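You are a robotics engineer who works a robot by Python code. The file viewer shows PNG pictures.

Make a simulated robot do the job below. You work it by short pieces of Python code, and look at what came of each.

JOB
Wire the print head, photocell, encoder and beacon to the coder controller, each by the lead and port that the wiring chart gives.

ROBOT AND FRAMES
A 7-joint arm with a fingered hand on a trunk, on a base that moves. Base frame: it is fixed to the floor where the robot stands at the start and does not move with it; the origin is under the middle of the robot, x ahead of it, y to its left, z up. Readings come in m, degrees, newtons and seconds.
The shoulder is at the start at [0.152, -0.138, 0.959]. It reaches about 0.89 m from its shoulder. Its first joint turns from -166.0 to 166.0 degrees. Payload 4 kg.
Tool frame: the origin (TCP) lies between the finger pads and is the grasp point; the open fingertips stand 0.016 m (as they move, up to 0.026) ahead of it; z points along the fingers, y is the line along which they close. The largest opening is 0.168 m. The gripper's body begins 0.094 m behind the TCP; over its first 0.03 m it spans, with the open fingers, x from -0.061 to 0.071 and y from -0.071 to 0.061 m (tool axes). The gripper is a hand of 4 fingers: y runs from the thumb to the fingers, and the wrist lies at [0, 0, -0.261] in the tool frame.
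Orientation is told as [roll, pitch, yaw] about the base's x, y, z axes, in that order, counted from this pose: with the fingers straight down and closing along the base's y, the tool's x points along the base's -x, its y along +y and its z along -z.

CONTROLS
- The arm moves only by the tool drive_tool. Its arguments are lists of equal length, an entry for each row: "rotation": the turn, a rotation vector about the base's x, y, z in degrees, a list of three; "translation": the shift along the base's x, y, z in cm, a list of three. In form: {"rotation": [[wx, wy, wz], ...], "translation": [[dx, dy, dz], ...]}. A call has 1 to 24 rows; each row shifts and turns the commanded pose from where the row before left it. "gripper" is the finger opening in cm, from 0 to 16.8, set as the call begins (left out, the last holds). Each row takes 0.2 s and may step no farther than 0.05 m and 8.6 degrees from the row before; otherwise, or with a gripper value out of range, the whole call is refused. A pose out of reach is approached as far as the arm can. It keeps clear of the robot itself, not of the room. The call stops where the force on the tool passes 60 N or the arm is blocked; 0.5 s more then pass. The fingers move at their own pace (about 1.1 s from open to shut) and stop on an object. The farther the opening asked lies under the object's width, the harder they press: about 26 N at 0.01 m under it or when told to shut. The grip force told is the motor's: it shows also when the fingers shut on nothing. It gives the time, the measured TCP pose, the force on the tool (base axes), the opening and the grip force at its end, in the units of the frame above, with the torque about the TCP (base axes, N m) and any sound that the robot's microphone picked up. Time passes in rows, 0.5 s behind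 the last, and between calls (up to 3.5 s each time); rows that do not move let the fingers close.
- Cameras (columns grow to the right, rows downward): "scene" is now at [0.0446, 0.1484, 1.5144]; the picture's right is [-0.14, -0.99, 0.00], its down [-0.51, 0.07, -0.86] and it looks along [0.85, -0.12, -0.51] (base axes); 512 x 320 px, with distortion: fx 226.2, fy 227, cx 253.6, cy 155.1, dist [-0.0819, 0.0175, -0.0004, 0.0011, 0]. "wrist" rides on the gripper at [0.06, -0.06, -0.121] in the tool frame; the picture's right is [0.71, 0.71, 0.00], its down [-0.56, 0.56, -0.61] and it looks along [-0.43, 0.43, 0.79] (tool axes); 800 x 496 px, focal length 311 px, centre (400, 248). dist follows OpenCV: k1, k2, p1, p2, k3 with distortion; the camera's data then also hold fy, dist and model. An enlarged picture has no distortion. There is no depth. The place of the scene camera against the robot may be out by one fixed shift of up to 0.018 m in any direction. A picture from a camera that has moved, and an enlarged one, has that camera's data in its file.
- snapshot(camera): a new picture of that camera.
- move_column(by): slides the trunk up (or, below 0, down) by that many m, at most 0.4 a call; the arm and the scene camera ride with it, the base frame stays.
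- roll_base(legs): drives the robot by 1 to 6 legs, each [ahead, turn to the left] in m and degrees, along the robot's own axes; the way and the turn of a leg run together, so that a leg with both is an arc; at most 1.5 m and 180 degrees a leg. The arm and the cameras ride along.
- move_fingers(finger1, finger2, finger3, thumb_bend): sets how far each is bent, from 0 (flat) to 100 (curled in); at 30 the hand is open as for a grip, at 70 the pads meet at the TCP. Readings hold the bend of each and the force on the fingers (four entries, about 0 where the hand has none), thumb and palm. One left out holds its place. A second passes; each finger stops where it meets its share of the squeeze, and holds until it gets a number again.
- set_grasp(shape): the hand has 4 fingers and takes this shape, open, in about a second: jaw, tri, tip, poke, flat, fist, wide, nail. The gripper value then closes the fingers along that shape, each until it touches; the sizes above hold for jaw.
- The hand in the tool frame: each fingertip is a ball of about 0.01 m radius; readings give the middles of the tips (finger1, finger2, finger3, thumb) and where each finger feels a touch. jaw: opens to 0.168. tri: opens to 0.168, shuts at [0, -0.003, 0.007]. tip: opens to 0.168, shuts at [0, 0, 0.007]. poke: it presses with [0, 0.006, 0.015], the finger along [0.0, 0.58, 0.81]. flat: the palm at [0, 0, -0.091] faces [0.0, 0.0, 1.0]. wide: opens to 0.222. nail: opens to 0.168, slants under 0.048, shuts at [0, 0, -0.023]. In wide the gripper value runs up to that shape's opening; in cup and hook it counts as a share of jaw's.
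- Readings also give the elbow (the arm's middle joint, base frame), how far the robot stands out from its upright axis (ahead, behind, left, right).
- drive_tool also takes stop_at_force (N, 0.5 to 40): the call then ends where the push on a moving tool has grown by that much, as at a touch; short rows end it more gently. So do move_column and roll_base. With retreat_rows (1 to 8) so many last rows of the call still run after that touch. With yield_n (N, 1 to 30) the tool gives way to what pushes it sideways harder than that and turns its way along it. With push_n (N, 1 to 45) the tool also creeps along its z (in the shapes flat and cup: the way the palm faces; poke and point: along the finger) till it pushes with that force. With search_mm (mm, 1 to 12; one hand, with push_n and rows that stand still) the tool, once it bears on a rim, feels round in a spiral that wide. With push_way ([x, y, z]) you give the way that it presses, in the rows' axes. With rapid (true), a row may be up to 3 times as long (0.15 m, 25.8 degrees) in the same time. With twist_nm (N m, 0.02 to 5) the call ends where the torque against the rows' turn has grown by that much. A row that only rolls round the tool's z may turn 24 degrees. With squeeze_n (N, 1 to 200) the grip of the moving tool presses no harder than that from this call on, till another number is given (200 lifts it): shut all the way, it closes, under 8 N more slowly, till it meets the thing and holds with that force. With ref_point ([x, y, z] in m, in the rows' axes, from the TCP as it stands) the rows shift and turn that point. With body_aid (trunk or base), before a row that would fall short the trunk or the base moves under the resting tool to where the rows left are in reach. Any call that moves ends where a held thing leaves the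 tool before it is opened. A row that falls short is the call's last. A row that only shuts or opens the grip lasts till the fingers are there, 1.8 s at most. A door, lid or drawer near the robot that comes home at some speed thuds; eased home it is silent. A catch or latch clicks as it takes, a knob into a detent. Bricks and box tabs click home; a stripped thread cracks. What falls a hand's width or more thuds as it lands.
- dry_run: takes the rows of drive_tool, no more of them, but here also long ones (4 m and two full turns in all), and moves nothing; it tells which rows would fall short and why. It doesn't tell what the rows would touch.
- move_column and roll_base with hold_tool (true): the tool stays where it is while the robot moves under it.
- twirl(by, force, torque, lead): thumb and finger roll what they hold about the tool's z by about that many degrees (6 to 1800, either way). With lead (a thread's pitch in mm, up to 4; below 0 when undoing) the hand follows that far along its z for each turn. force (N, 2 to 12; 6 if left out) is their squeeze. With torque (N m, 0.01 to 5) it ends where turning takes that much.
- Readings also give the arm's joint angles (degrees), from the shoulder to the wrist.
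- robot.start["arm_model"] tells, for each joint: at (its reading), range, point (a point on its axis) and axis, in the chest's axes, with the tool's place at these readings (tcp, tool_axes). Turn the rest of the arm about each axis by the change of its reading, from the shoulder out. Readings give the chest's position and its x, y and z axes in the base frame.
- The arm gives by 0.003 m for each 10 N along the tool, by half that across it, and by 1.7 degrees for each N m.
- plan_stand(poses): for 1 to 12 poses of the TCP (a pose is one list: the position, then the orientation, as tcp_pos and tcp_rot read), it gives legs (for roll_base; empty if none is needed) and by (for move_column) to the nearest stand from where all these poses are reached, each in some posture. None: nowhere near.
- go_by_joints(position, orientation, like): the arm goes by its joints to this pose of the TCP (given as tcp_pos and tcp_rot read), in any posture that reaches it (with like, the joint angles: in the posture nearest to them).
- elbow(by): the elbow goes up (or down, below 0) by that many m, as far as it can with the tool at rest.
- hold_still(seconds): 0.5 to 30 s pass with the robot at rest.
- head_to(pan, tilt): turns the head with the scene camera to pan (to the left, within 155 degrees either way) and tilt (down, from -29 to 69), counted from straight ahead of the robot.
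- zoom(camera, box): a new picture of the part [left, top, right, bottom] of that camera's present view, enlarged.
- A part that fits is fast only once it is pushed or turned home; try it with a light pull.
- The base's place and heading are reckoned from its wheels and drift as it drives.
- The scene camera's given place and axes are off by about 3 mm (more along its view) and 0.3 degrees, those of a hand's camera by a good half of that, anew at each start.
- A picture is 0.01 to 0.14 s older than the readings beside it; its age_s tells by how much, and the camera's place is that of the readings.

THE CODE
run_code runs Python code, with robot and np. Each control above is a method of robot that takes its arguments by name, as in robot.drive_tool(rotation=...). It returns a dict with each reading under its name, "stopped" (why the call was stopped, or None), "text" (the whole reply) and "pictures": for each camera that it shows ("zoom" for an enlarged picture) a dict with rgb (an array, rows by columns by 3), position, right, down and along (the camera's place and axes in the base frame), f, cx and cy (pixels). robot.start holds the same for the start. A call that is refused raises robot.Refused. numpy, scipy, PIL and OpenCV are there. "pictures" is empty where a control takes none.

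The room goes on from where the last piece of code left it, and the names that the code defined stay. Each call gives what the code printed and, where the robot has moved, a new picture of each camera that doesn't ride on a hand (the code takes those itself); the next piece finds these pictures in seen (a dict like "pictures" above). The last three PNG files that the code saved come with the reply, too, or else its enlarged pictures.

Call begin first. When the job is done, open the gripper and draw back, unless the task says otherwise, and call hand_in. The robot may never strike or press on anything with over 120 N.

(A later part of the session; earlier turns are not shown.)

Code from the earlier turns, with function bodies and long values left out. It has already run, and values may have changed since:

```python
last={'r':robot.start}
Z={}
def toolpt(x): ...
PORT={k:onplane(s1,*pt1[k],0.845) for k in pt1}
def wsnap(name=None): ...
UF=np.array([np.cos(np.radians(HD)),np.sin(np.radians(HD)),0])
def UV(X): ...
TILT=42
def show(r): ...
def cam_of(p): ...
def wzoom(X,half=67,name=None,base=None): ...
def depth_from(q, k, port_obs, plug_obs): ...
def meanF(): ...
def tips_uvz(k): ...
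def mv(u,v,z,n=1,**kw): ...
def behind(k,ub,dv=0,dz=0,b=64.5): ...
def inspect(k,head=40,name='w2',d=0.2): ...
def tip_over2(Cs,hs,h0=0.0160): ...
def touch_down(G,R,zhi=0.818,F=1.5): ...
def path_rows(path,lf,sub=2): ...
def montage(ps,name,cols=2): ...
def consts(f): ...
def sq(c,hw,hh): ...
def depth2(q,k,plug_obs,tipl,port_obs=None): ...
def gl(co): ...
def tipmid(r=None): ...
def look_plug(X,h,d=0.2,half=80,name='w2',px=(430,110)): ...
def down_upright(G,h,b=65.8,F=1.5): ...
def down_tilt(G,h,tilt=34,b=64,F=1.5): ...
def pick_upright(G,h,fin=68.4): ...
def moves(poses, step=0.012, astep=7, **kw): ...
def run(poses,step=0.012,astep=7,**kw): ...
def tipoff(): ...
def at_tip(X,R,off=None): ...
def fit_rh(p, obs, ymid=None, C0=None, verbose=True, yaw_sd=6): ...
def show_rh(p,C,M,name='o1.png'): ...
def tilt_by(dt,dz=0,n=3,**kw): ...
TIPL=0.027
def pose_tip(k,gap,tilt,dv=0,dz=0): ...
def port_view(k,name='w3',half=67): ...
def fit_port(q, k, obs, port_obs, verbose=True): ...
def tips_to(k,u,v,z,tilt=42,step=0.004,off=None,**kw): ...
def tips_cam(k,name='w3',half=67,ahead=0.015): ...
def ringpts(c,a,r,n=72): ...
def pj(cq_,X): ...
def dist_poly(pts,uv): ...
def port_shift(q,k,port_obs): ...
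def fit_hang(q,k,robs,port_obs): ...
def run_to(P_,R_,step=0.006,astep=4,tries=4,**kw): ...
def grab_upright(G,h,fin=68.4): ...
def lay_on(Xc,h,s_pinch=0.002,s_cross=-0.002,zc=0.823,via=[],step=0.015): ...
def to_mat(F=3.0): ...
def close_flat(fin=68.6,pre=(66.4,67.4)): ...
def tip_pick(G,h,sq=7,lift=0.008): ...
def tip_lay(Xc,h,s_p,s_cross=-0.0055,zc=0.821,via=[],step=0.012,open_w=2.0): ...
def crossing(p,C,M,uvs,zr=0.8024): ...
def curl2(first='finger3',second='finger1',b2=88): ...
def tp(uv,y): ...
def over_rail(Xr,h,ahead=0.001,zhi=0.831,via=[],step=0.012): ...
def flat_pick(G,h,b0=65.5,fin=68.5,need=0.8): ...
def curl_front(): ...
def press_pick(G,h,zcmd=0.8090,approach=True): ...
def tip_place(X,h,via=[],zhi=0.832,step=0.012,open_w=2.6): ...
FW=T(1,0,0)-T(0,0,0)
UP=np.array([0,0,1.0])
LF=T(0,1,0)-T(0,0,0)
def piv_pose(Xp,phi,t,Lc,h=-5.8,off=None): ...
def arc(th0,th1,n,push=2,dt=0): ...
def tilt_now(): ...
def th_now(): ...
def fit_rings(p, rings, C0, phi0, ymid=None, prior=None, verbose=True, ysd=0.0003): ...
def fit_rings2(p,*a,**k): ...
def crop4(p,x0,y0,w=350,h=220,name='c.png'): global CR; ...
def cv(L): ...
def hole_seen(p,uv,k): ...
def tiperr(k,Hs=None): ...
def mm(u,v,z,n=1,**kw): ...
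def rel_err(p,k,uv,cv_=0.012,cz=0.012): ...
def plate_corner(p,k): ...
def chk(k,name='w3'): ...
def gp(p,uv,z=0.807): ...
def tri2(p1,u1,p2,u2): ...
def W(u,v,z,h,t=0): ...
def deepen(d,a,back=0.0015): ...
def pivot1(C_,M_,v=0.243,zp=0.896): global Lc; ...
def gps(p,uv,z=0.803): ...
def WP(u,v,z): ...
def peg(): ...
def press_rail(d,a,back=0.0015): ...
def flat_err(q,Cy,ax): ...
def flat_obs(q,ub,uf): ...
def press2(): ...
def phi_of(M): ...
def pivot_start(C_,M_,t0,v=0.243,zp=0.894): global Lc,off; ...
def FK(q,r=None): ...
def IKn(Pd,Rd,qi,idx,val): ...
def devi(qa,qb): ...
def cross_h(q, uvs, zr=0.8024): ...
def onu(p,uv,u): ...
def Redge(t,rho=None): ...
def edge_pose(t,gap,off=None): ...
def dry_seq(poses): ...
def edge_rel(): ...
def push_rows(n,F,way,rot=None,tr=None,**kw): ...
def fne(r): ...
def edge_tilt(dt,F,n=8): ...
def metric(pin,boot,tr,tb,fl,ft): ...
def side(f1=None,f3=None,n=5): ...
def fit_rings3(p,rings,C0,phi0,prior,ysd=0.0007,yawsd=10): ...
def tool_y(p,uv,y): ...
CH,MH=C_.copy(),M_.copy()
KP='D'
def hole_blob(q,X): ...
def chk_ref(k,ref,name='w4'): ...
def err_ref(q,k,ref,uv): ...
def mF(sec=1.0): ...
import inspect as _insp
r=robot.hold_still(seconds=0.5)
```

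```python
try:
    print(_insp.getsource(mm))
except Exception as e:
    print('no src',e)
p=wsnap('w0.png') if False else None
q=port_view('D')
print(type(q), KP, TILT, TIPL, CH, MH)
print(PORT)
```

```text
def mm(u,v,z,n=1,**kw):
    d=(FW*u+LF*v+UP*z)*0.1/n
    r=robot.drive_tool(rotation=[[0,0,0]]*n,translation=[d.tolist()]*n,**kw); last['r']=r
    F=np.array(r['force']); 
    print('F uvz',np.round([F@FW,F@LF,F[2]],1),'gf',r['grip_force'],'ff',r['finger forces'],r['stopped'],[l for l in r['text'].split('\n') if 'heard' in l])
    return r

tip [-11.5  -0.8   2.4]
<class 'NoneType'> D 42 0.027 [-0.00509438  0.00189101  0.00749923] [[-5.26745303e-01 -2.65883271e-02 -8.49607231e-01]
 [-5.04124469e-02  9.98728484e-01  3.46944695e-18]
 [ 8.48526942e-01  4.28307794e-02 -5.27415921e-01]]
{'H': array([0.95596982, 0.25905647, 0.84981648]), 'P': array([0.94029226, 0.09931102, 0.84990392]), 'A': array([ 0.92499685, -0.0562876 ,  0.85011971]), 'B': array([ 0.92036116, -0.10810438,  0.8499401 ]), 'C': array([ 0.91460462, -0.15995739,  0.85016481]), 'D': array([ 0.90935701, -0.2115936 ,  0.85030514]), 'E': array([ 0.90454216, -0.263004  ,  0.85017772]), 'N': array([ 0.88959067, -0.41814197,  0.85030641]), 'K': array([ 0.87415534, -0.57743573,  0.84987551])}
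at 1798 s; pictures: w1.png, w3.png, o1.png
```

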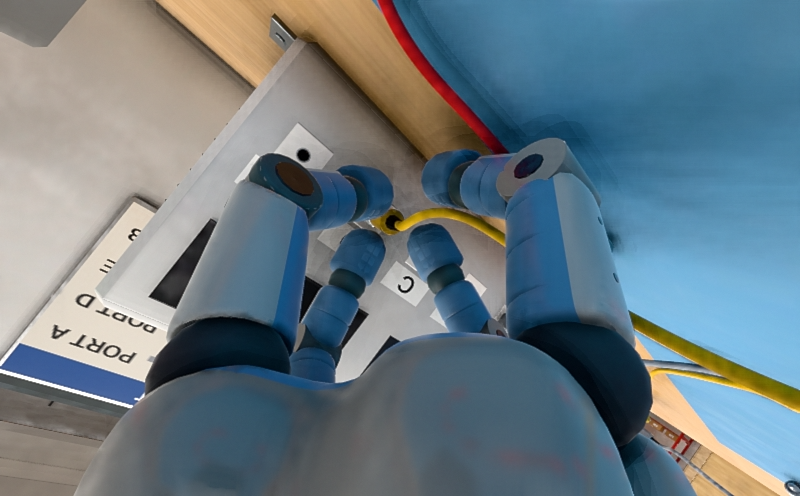

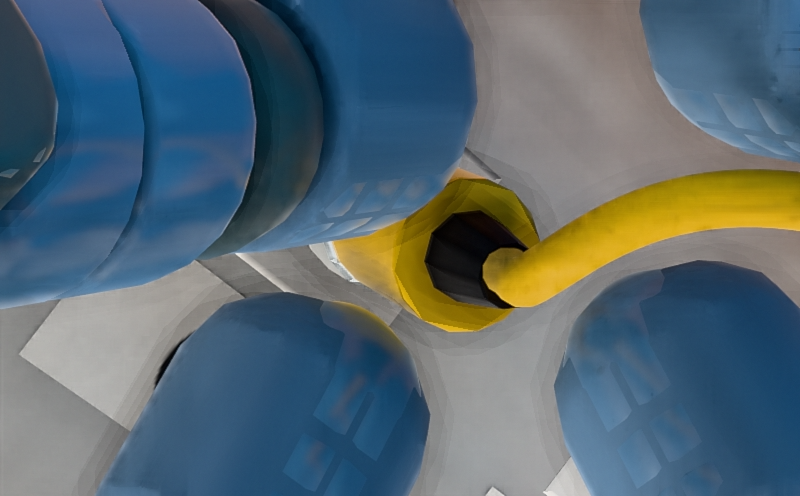

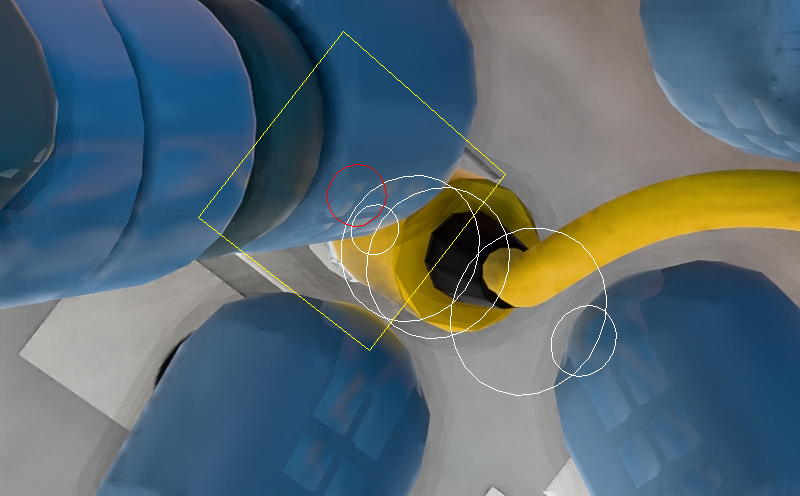

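```python
q=Z['w3']
# rear ring and boot base in zoom px
rear=[(459,180),(492,180),(520,197),(536,222),(396,262),(402,298),(421,320),(448,331),(480,330),(505,315)]
bb=[(484,212),(458,214),(432,234),(425,262),(434,288),(457,302)]
C_,M_=fit_rings3(q,[(-0.010,0.0068,rear),(-0.010,0.004,bb)],CH+MH[:,0]*0.012,58,-0.018,ysd=0.003)
P,R=q['tcp']; print('rear centre',UV(P+R@(C_-0.01*M_[:,0]))-UV(PORT['D']), 'axis',R@M_[:,0]@np.c_[FW,LF,UP])
for t in last['r']['fingertips']: print((UV(toolpt(t))-UV(PORT['D']))*1000)
crop4(q,300,120)
```

```text
rms 0.5 [-0.2 -0.7 -0.5  1.7] C [-0.0094 -0.0013  0.0175] pitch 59.5 yaw -5.2 pinch s -14.5 off -3.0 pin [-0.0231 -0.0038  0.0407]
rear centre [-0.03753735 -0.00291718  0.00099293] axis [ 0.99878008 -0.04476134 -0.02085102]
[-54.61137879  -3.11420433 -26.57957385]
[-41.72408555  17.41812541  -3.12406046]
[-26.9710657   -1.41697302  17.90562029]
[-39.51214881 -20.61820995  -2.62956255]
at 1798 s; pictures: c.png
```

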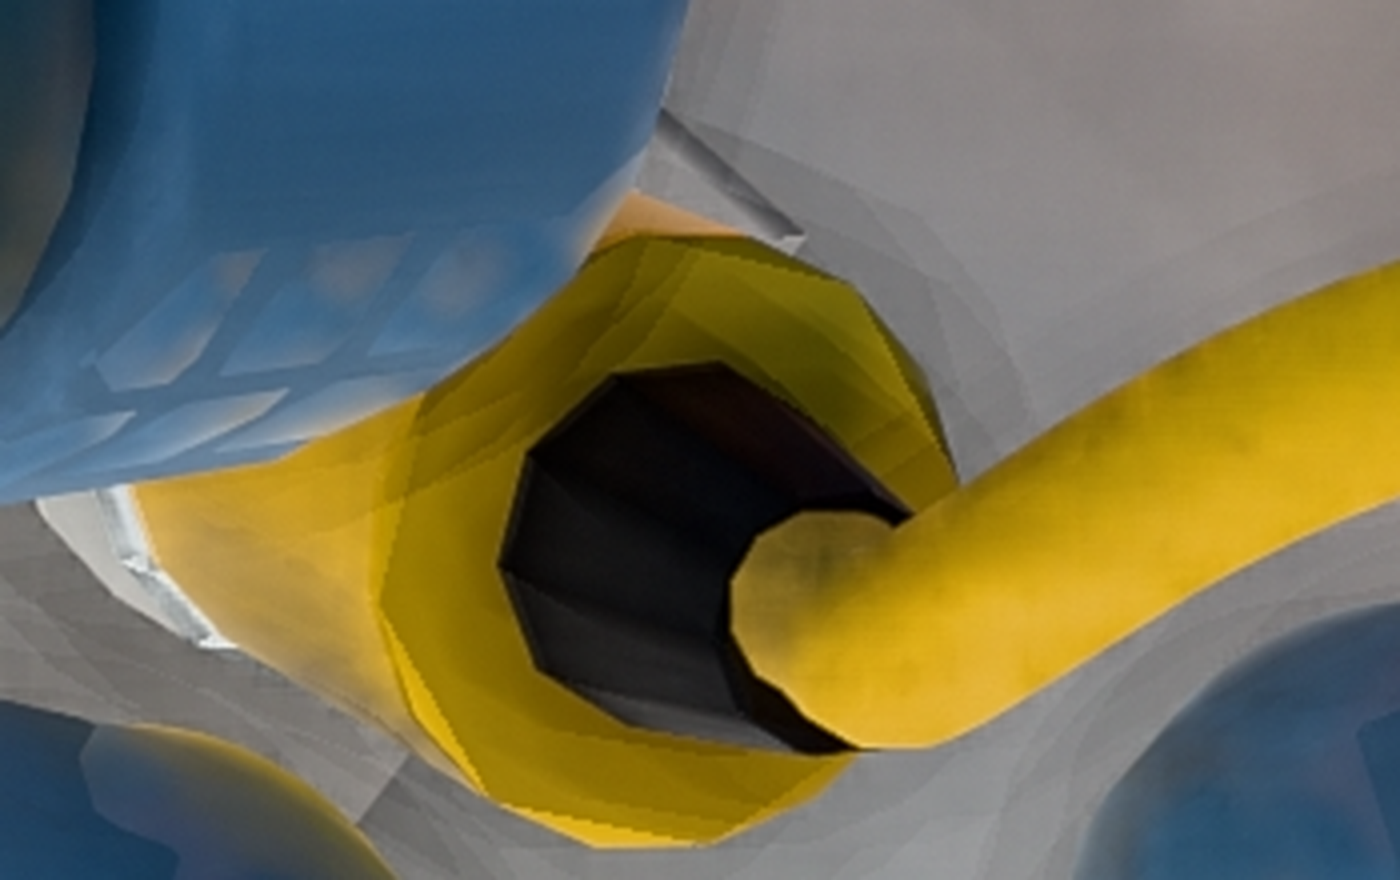

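```python
mm(-2,0,3.2,3)
r=robot.move_fingers(finger2=67,thumb_bend=67); last['r']=r; show(r)
for t in last['r']['fingertips']: print(((UV(toolpt(t))-UV(PORT['D']))*1000).round(1))
Z['w3']=wzoom(PORT['D']-0.03*UF,67,'w3')
```

```text
F uvz [-0.   0.5  1. ] gf 0.1 ff [0.0, 0.1, 0.1, 0.0, 0.0, 0.0] None []
 b 67.0 66.0 tips [0.0156, 0.0074] [-0.0161, 0.0065] ff 0.0 0.1 touch [] F [0.1, 0.4, 0.4] z 0.8549
[-56.9  -4.9 -23. ]
[-42.5  11.8   1. ]
[-29.3  -3.2  21.5]
[-41.6 -19.9   1.8]
at 1800 s; pictures: scene, w3.png
```

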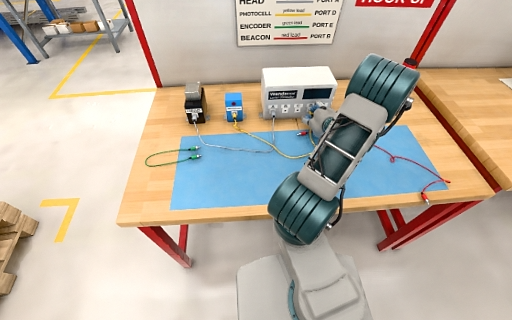

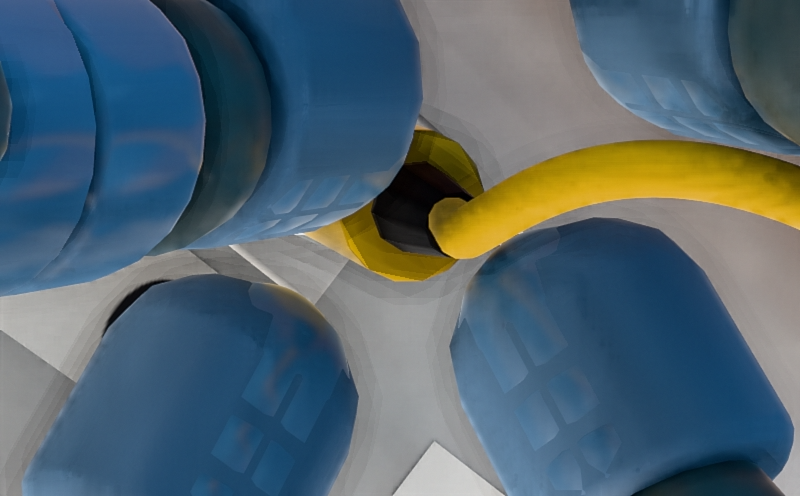

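```python
q=Z['w3']; P,R=q['tcp']
def ray_tool(q,uv):
    c=cam_of(q); d=np.array(c['along'])+np.array(c['right'])*(uv[0]-c['cx'])/c['f']+np.array(c['down'])*(uv[1]-c['cy'])/c['f']
    P,R=q['tcp']; return R.T@(np.array(c['position'])-P), R.T@d/np.linalg.norm(d)
o,d=ray_tool(q,(413,206)); tm=tipoff()
for t in np.arange(0.158,0.168,0.002):
    X=o+t*d; e=R@(X-tm); print(round(t,3),(X*1e3).round(1),'rear face from tips uvz',np.round([e@FW*1e3,e@LF*1e3,e[2]*1e3],1),'size px',round(cam_of(q)['f']*0.0136/t))
print(tm)
```

```text
0.158 [-0.8 -2.   8.3] rear face from tips uvz [ 1.4 -1.7 -0.5] size px 160
0.16 [-1.6 -1.3 10. ] rear face from tips uvz [ 3.2 -0.9 -0.8] size px 158
0.162 [-2.3 -0.5 11.7] rear face from tips uvz [ 5. -0. -1.] size px 156
0.164 [-3.1  0.2 13.4] rear face from tips uvz [ 6.8  0.8 -1.2] size px 154
0.166 [-3.9  1.  15. ] rear face from tips uvz [ 8.6  1.6 -1.4] size px 152
0.168 [-4.7  1.7 16.7] rear face from tips uvz [10.4  2.4 -1.6] size px 150
[-0.00055 -0.00025  0.00695]
at 1800 s; pictures: none, as the robot has not moved
```

```python
mm(0,1.3,-1.2,2)
r=robot.move_fingers(finger2=68.5,thumb_bend=68.5); last['r']=r; show(r); print(r['finger forces'])
Z['w3']=wzoom(PORT['D']-0.03*UF,67,'w3')
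```

```text
F uvz [-0.1 -0.1  0.2] gf 0.2 ff [0.1, 0.0, 0.0, 0.1, 0.0, 0.0] None []
 b 68.0 67.0 tips [0.0144, 0.0074] [-0.0147, 0.0064] ff 0.1 0.0 touch [] F [1.0, -0.9, -0.2] z 0.8533
[0.0, 0.1, 0.0, 0.0, 0.0, 0.0]
at 1806 s; pictures: scene, w3.png
```

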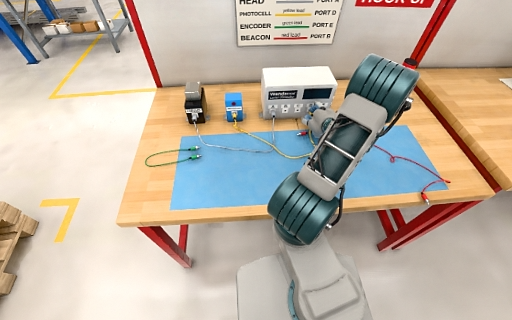

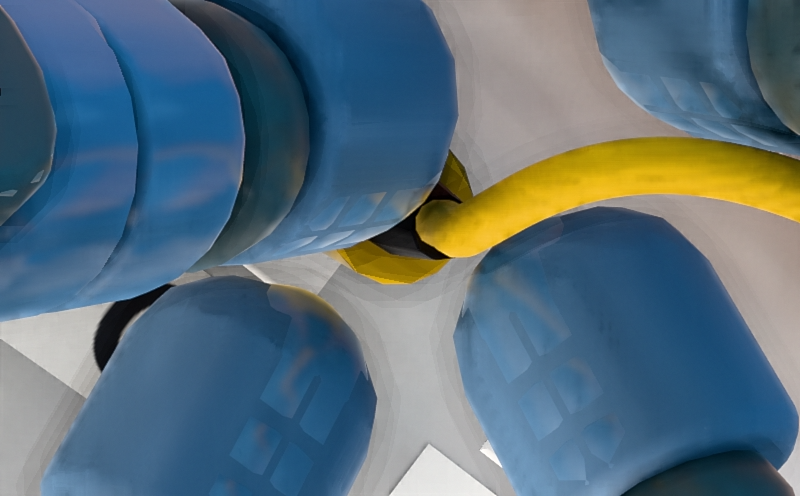

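```python
r=robot.move_fingers(finger2=70.5,thumb_bend=70.5); last['r']=r; show(r); print(r['finger forces'],r['grip_force'])
Z['w3']=wzoom(PORT['D']-0.03*UF,67,'w3')
```

```text
b 69.0 70.0 tips [0.0108, 0.008] [-0.0104, 0.0071] ff 4.1 1.9 touch [[-0.0013, 0.0037, 0.0098], [-0.0015, -0.0025, 0.0085]] F [-3.0, 0.4, 0.4] z 0.8519
[0.1, 4.1, 0.0, 0.0, 1.9, 0.0] 2.7
at 1807 s; pictures: scene, w3.png
```

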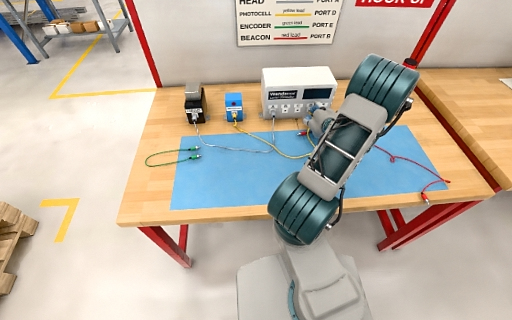

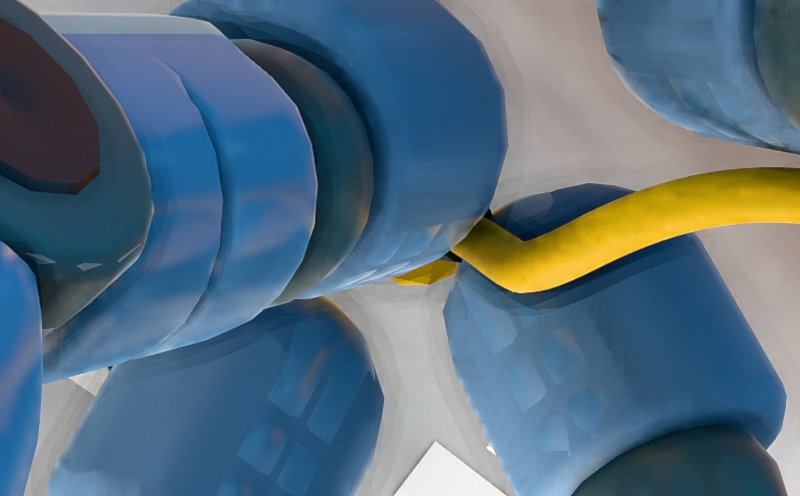

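```python
r=mm(5,0,0,8,stop_at_force=10); show(r); print(r['text'][-300:] if 'heard' in r['text'] else '')
Z['w3']=wzoom(PORT['D']-0.03*UF,67,'w3')
```

```text
F uvz [-6.2 -0.1  0.4] gf 3.2 ff [0.0, 4.7, 0.0, 0.1, 2.3, 0.0] None []
 b 67.0 71.0 tips [0.0138, 0.008] [-0.0066, 0.0049] ff 4.7 2.3 touch [[-0.0008, 0.007, 0.0072], [-0.0023, 0.0009, 0.0074]] F [-6.2, 0.5, 0.4] z 0.8543
at 1809 s; pictures: scene, w3.png
```

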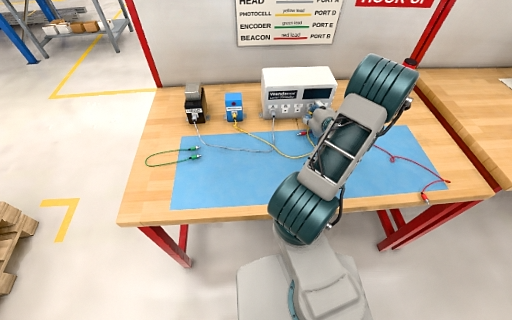

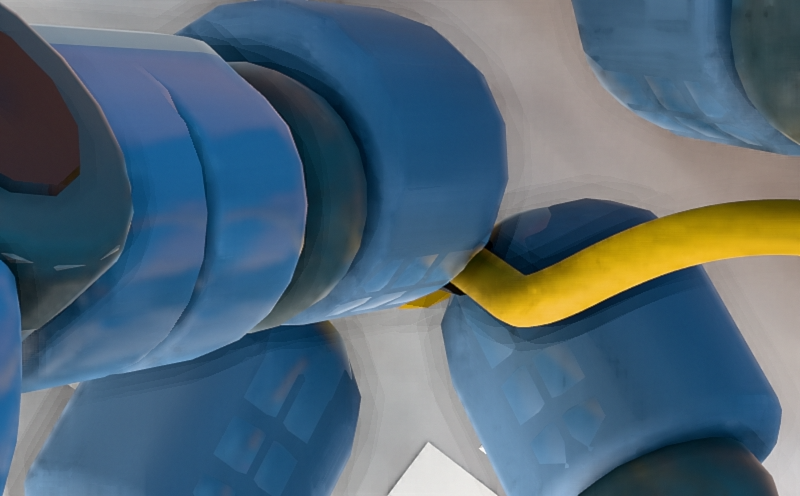

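```python
def tips_ref(k,ref,name='w4'):
    Z[name]=q=wzoom(PORT[ref],55,name); b=hole_blob(q,PORT[ref])
    if b is None: print('no hole'); return None
    sh=hole_seen(q,b[1],ref)-PORT[ref]; P,R=q['tcp']
    tc=[t for t in (last['r'].get('touch') or []) if t]
    m=np.mean(tc,0) if len(tc)==2 else tipoff()
    e=(UV(P+R@m)-UV(PORT[k]+sh))*1e3
    print('blob',np.round(b[1]),b[2],'shift',np.round([sh@LF*1e3,sh[2]*1e3],1),'pinch vs hole',np.round(e,1)); return e
last['r']=robot.hold_still(seconds=0.5); show(last['r'])
tips_ref('D','E')
Z['w3']=wzoom(PORT['D']-0.03*UF,67,'w3')
```

```text
b 67.0 71.0 tips [0.0138, 0.008] [-0.0066, 0.0049] ff 4.7 2.4 touch [[-0.001, 0.0073, 0.0081], [-0.0019, 0.0005, 0.0072]] F [-5.4, 1.2, -0.8] z 0.8544
blob [410. 203.] 6780 shift [-0.3 -0.8] pinch vs hole [-40.5   2.7   1.3]
at 1809 s; pictures: scene, w4.png, w3.png
```

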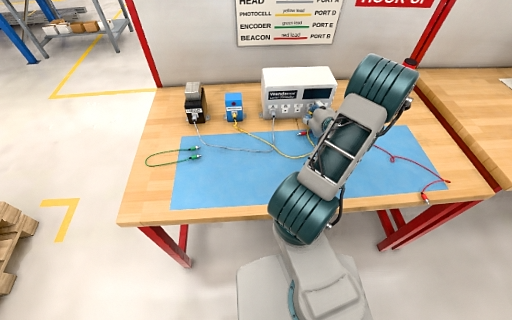

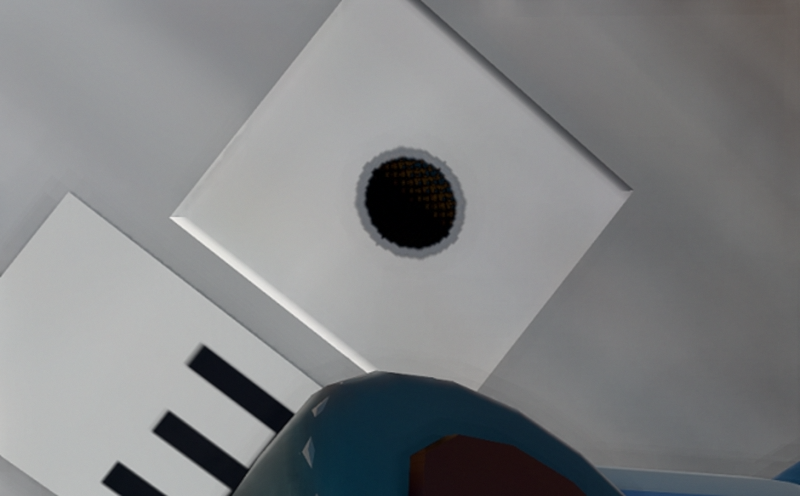

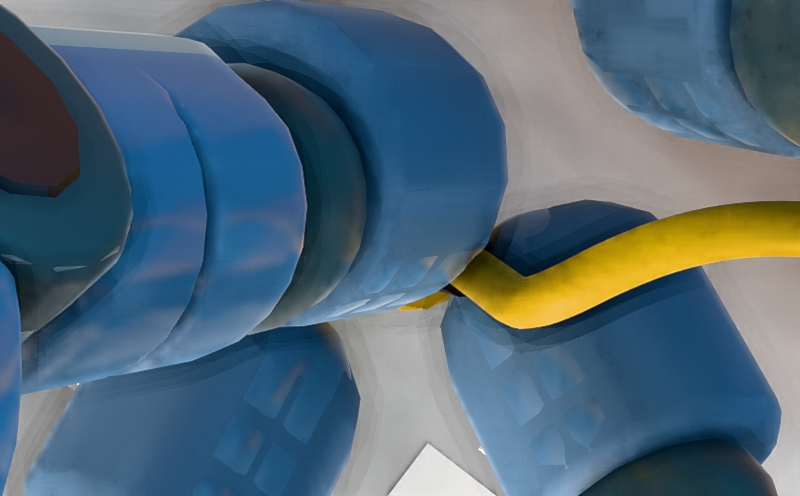

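```python
r=mm(0,-0.5,-1,2,squeeze_n=18); show(r)
r=robot.move_fingers(finger2=73,thumb_bend=70.5); last['r']=r; show(r); print(r['finger forces'],r['grip_force'],[l for l in r['text'].split('\n') if 'heard' in l])
tips_ref('D','E')
Z['w3']=wzoom(PORT['D']-0.03*UF,67,'w3')
```

```text
F uvz [-1.3 -0.6  0.4] gf 3.2 ff [0.1, 3.7, 0.0, 0.0, 3.4, 0.1] None []
 b 71.0 69.0 tips [0.0071, 0.0068] [-0.0146, 0.0085] ff 3.7 3.4 touch [[-0.0031, 0.0016, 0.0078], [-0.0031, -0.0096, 0.0123]] F [-1.4, -0.5, 0.4] z 0.8546
 b 68.0 72.0 tips [0.0126, 0.008] [-0.0068, 0.0051] ff 6.5 6.3 touch [[-0.0024, 0.0067, 0.0097], [-0.0029, -0.0022, 0.0084]] F [-0.6, 0.3, 0.0] z 0.8545
[0.0, 6.5, 0.0, 0.0, 6.3, 0.0] 6.8 []
blob [408. 212.] 7026 shift [ 0.  -0.2] pinch vs hole [-34.7   2.    0.6]
at 1811 s; pictures: scene, w4.png, w3.png
```

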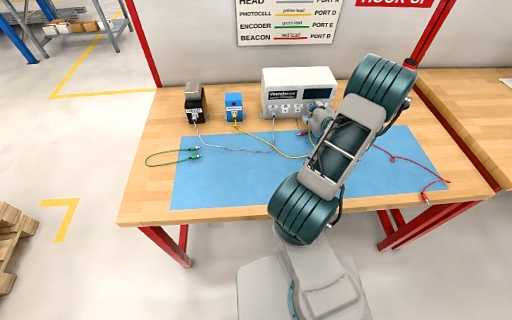

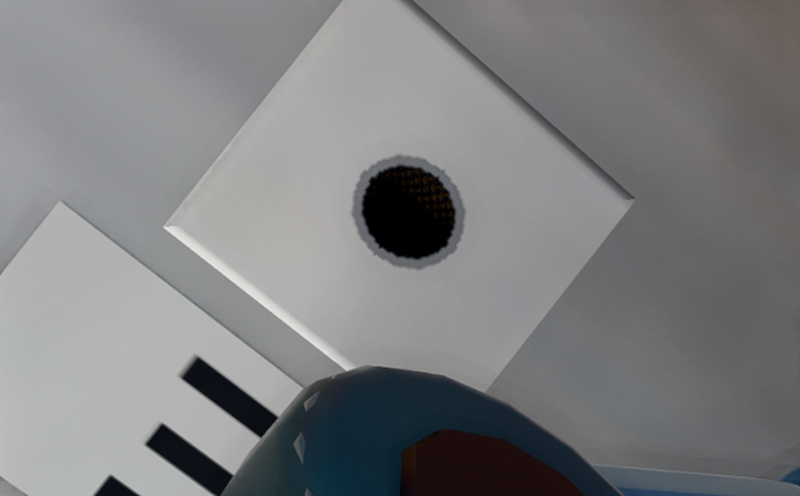

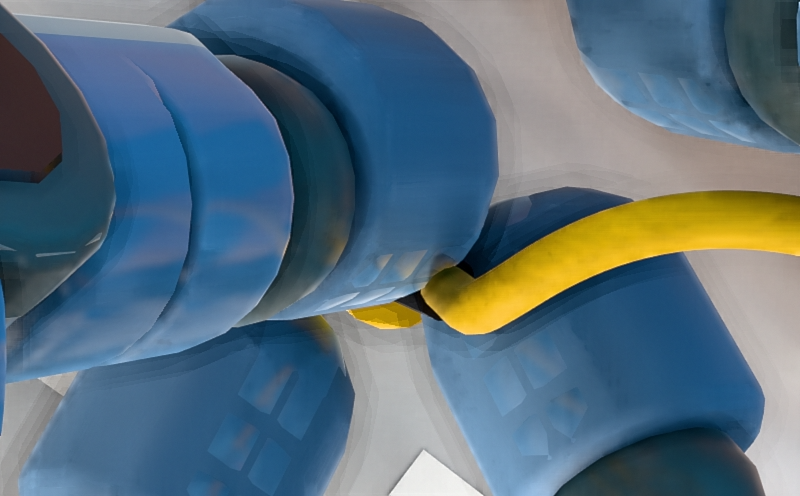

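```python
r=mm(0,-1.5,-0.3,2); show(r)
r=mm(4,0,0,8,stop_at_force=8); show(r)
tips_ref('D','E')
Z['w3']=wzoom(PORT['D']-0.03*UF,67,'w3')
```

```text
F uvz [-3.   1.  -0.2] gf 6.1 ff [0.1, 8.0, 0.0, 0.1, 5.2, 0.0] None []
 b 68.0 72.0 tips [0.0126, 0.008] [-0.0068, 0.0051] ff 8.0 5.2 touch [[-0.0024, 0.006, 0.0083], [-0.0031, -0.0005, 0.0071]] F [-2.9, 1.3, -0.2] z 0.8534
F uvz [-7.9  0.  -0.3] gf 5.3 ff [0.1, 5.2, 0.0, 0.1, 5.8, 0.0] None []
 b 70.0 70.0 tips [0.0101, 0.0073] [-0.0096, 0.0068] ff 5.2 5.8 touch [[-0.004, 0.0054, 0.0102], [-0.0039, -0.0062, 0.0103]] F [-7.9, 0.8, -0.3] z 0.8523
blob [405. 207.] 6992 shift [-0.4 -0.3] pinch vs hole [-33.6  -2.3   0.5]
at 1814 s; pictures: scene, w4.png, w3.png
```

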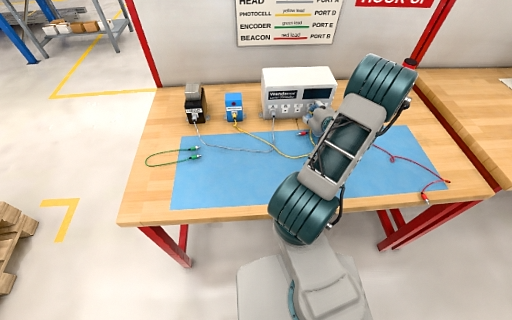

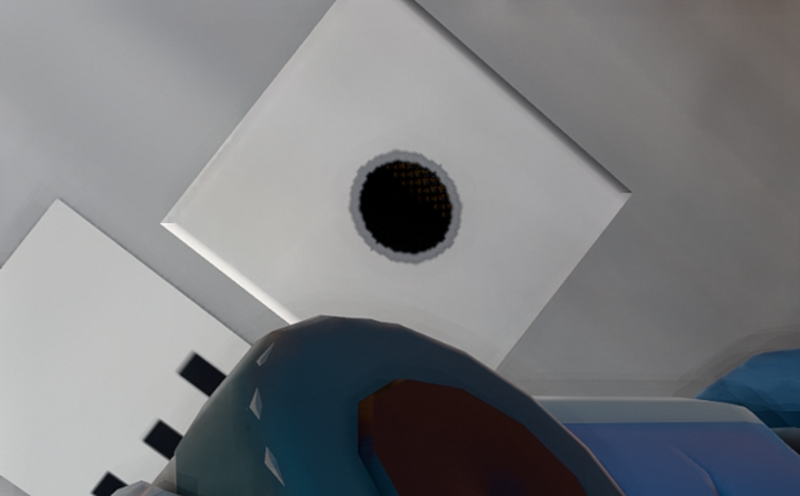

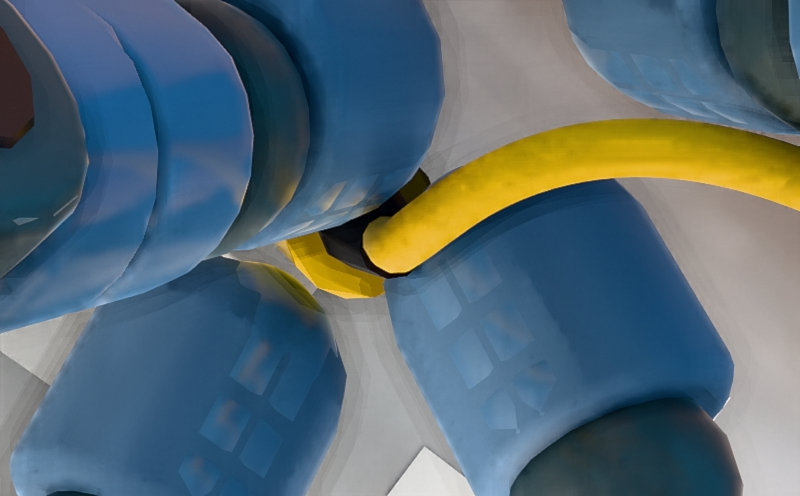

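```python
r=mm(0,1.2,-0.3,2); show(r)
tips_ref('D','E')
r=mm(3,0,0,6,stop_at_force=8); show(r)
tips_ref('D','E')
Z['w3']=wzoom(PORT['D']-0.03*UF,67,'w3')
```

```text
F uvz [-7.5 -0.7  0.3] gf 10.2 ff [0.1, 11.0, 0.4, 0.1, 9.7, 0.0] None []
 b 70.0 72.0 tips [0.0107, 0.0061] [-0.0081, 0.0062] ff 11.0 9.7 touch [[-0.0042, 0.0063, 0.0099], [-0.0046, -0.004, 0.0071]] F [-7.5, 0.0, 0.3] z 0.8514
no hole
F uvz [-15.1  -0.8  -0.2] gf 13.5 ff [0.0, 13.4, 0.9, 0.0, 12.0, 0.0] None []
 b 69.0 72.0 tips [0.0108, 0.0067] [-0.0053, 0.0046] ff 13.4 12.0 touch [[-0.0037, 0.0071, 0.0106], [-0.0173, 0.0, 0.0112], [-0.0043, -0.0007, 0.0076]] F [-15.1, 0.7, -0.2] z 0.8507
blob [401. 224.] 7129 shift [0.1 0.9] pinch vs hole [-38.2   1.2  -1.6]
at 1817 s; pictures: scene, w4.png, w3.png
```

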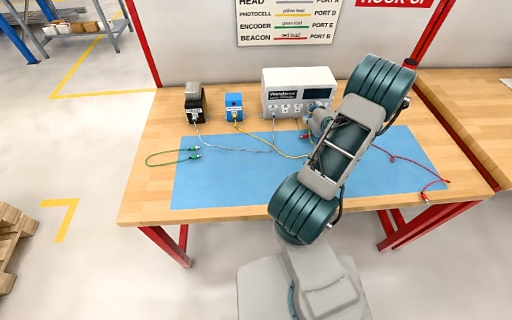

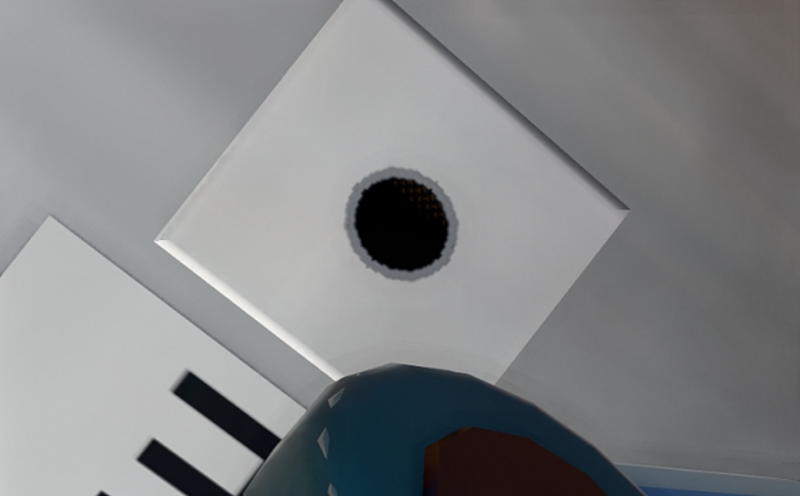

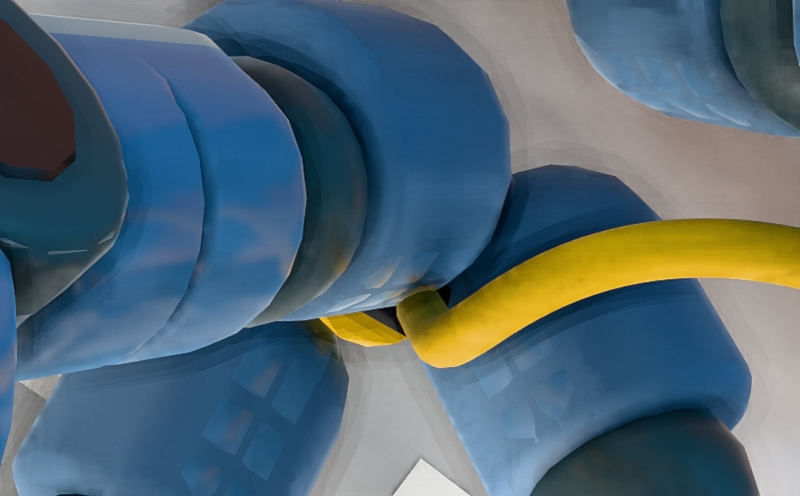

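```python
def tips_ref(k,ref,name='w4'):
    Z[name]=q=wzoom(PORT[ref],55,name); b=hole_blob(q,PORT[ref])
    if b is None: print('no hole'); return None
    sh=hole_seen(q,b[1],ref)-PORT[ref]; P,R=q['tcp']
    tc=[t for t in (last['r'].get('touch') or []) if t and abs(t[0])<0.012]
    m=np.mean(tc,0) if len(tc)==2 else tipoff()
    e=(UV(P+R@m)-UV(PORT[k]+sh))*1e3
    print('n',len(tc),'blob',np.round(b[1]),b[2],'shift',np.round([sh@LF*1e3,sh[2]*1e3],1),'pinch vs hole',np.round(e,1)); return e
r=mm(0,-0.6,0,2); show(r)
r=mm(3,0,0,6,stop_at_force=7); show(r)
tips_ref('D','E')
Z['w3']=wzoom(PORT['D']-0.03*UF,67,'w3')
```

```text
F uvz [-12.8  -0.7   0.2] gf 12.3 ff [0.1, 12.5, 0.7, 0.0, 11.5, 0.0] None []
 b 69.0 72.0 tips [0.0108, 0.0067] [-0.0053, 0.0046] ff 12.5 11.5 touch [[-0.0038, 0.007, 0.0098], [-0.0174, 0.0008, 0.0108], [-0.0046, -0.0008, 0.0074]] F [-12.8, 0.6, 0.2] z 0.8509
F uvz [-18.8   0.3  -0.6] gf 14.8 ff [0.0, 16.0, 0.9, 0.0, 13.1, 0.1] None []
 b 69.0 72.0 tips [0.0108, 0.0067] [-0.004, 0.0037] ff 16.0 13.1 touch [[-0.0045, 0.0085, 0.0101], [-0.0171, 0.0008, 0.0112], [-0.0044, -0.0007, 0.0067]] F [-18.7, 2.2, -0.6] z 0.8506
n 2 blob [414. 195.] 7179 shift [-0.4 -1.3] pinch vs hole [-33.3   2.7   0.3]
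at 1819 s; pictures: scene, w4.png, w3.png
```

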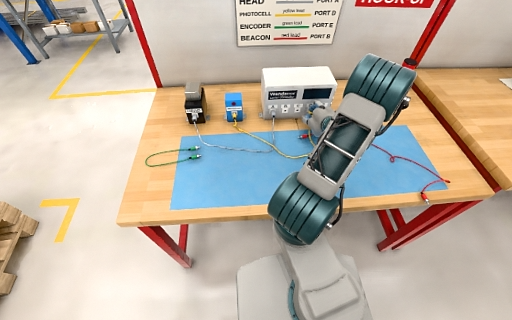

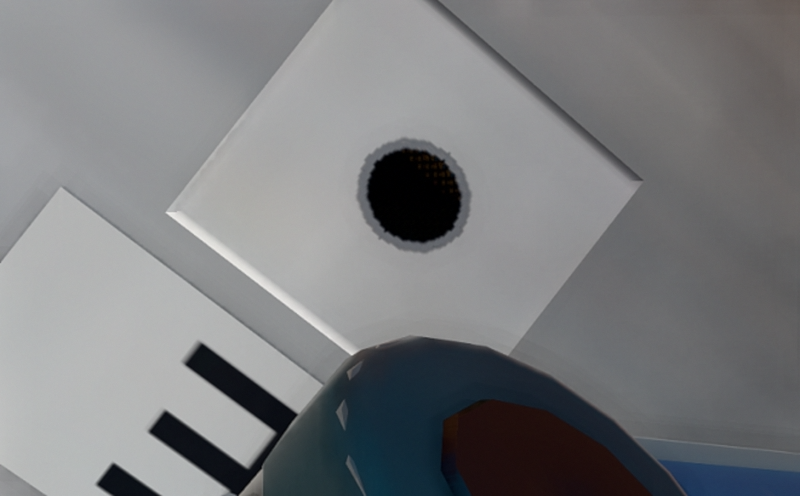

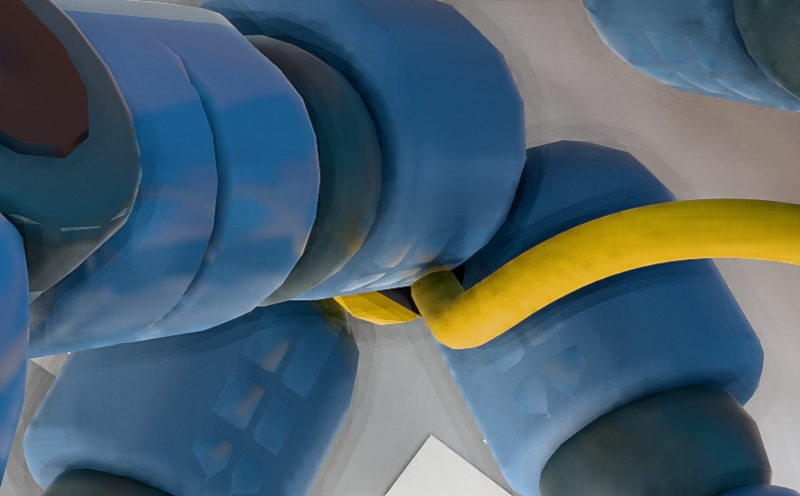

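```python
r=mm(0,-1.2,0,3); show(r)
tips_ref('D','E')
r=mm(0,-0.8,0,3); show(r)
tips_ref('D','E')
Z['w3']=wzoom(PORT['D']-0.03*UF,67,'w3')
```

```text
F uvz [-16.9   4.5   0.5] gf 9.1 ff [0.0, 17.5, 1.7, 0.0, 0.0, 0.0] None []
 b 72.0 69.0 tips [0.0057, 0.0042] [-0.0198, 0.0111] ff 17.5 0.0 touch [[-0.0041, 0.0034, 0.0069], [-0.0167, -0.0015, 0.0093]] F [-16.4, 6.2, 0.5] z 0.8501
n 1 blob [409. 202.] 7520 shift [-0.4 -0.6] pinch vs hole [-33.1  -4.8  -3.3]
F uvz [-17.1   1.    0.1] gf 15.4 ff [0.0, 14.6, 3.9, 0.0, 12.5, 0.1] None []
 b 69.0 74.0 tips [0.0119, 0.0067] [-0.0025, 0.0026] ff 14.6 12.5 touch [[-0.0056, 0.0075, 0.0089], [-0.0197, 0.0007, 0.0113], [-0.0047, -0.0013, 0.0069]] F [-16.9, 2.7, 0.1] z 0.8502
n 2 blob [408. 195.] 7110 shift [-0.6 -0.9] pinch vs hole [-31.8   0.1  -0. ]
at 1821 s; pictures: scene, w4.png, w3.png
```

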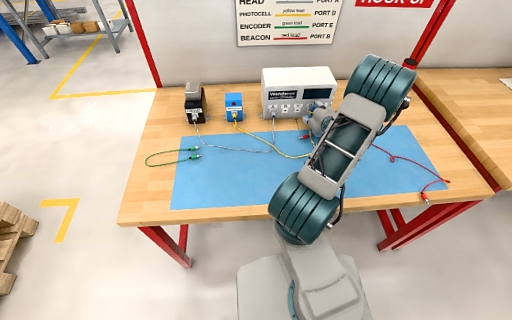

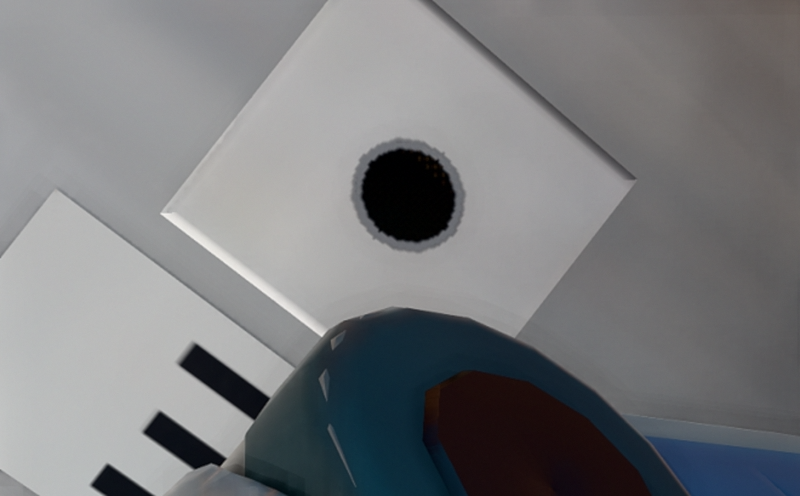

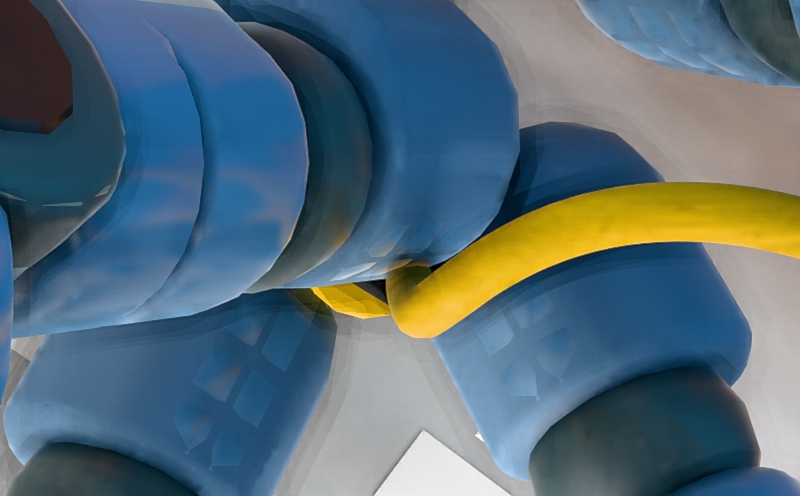

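```python
r=mm(2.5,0,0,6,stop_at_force=7); show(r)
tips_ref('D','E')
Z['w3']=wzoom(PORT['D']-0.03*UF,67,'w3')
```

```text
F uvz [-22.    1.1  -0.5] gf 17.5 ff [0.1, 16.6, 3.8, 0.0, 14.5, 0.0] None []
 b 69.0 74.0 tips [0.0119, 0.0067] [-0.0025, 0.0026] ff 16.6 14.5 touch [[-0.0056, 0.0084, 0.0085], [-0.0191, 0.0024, 0.0108], [-0.0047, -0.0013, 0.0072]] F [-21.8, 3.3, -0.5] z 0.8503
n 2 blob [418. 199.] 7199 shift [ 0.  -1.2] pinch vs hole [-31.2   0.8   0.3]
at 1823 s; pictures: scene, w4.png, w3.png
```

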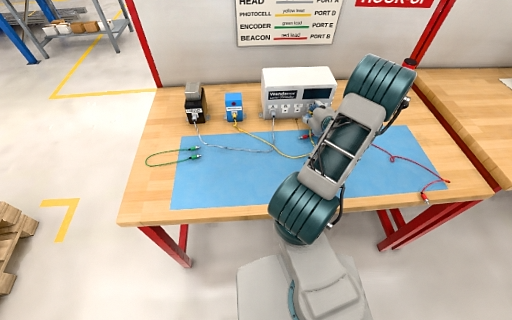

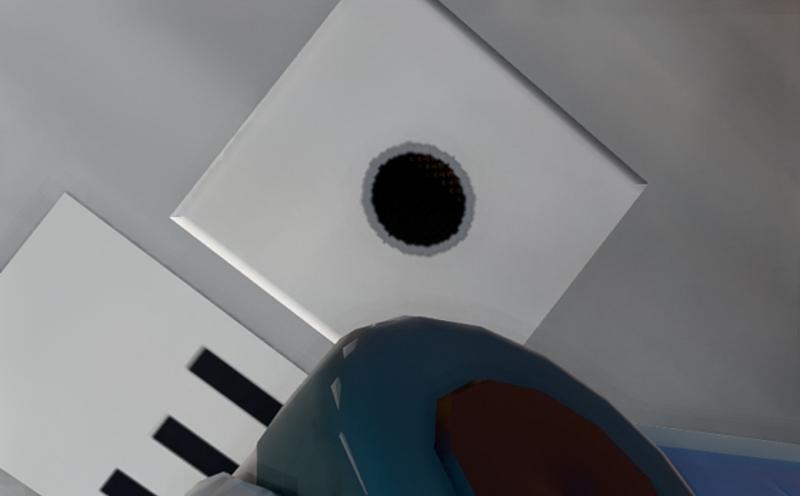

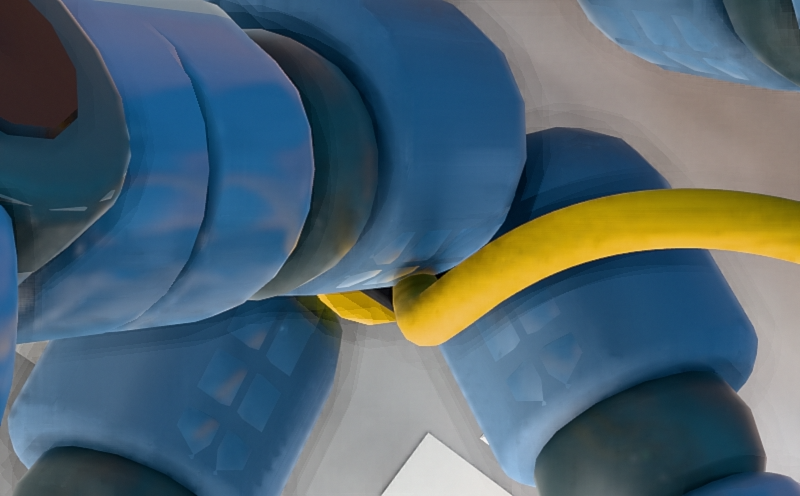

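```python
def hd(r): 
    h=[l for l in r['text'].split('\n') if 'heard' in l]
    if h: print('HEARD',h)
r=mm(-5,0,0,5); show(r)
r=robot.move_fingers(finger2=64,thumb_bend=63,finger3=60); last['r']=r; show(r); hd(r); print(r['finger forces'],r['bend'])
tips_ref('D','E')
Z['w3']=wzoom(PORT['D']-0.02*UF,67,'w3')
```

```text
F uvz [-14.6  -0.3  -0.3] gf 14.6 ff [0.0, 14.2, 3.2, 0.0, 11.4, 0.1] None []
 b 69.0 75.0 tips [0.0119, 0.0067] [-0.0014, 0.0013] ff 14.2 11.4 touch [[-0.0049, 0.0086, 0.009], [-0.0181, 0.0019, 0.0109], [-0.0043, -0.0009, 0.0097]] F [-14.6, 1.2, -0.3] z 0.8504
 b 64.0 62.0 tips [0.0215, 0.0067] [-0.0271, 0.0066] ff 0.0 0.0 touch [] F [0.9, 0.0, -0.3] z 0.8523
[0.0, 0.0, 0.0, 0.1, 0.0, 0.0] [61.0, 64.0, 60.0, 62.0]
n 0 blob [417. 199.] 6255 shift [-0.  -1.3] pinch vs hole [-30.4  -5.6  -1.3]
at 1826 s; pictures: scene, w4.png, w3.png
```

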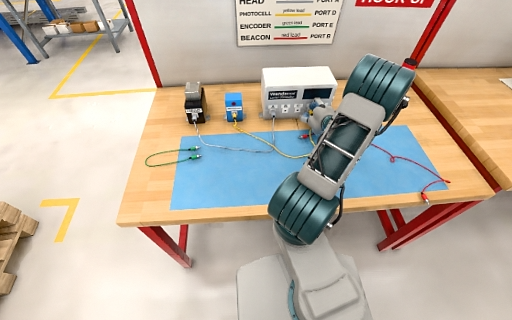

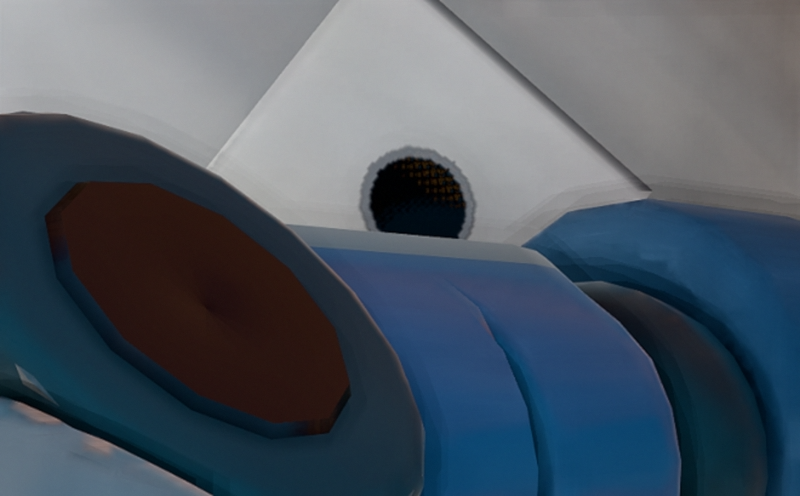

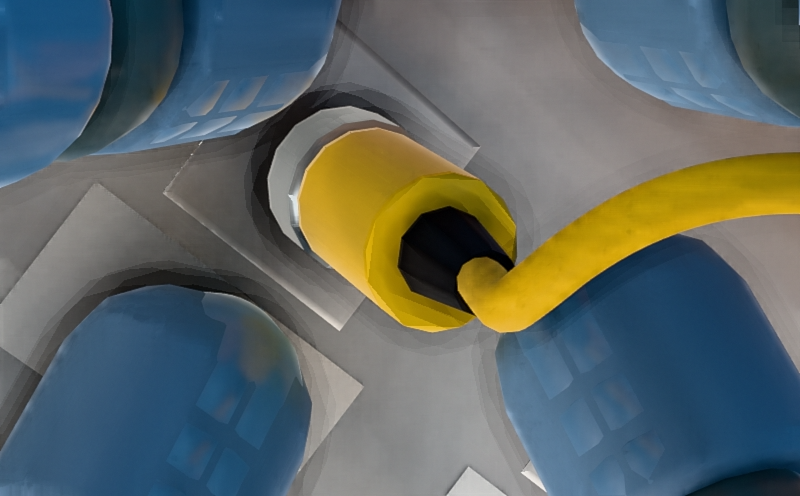

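```python
q=Z['w3']; crop4(q,150,80,w=400,h=260)
print(q['f'])
```

```text
1854.5
at 1826 s; pictures: c.png
```

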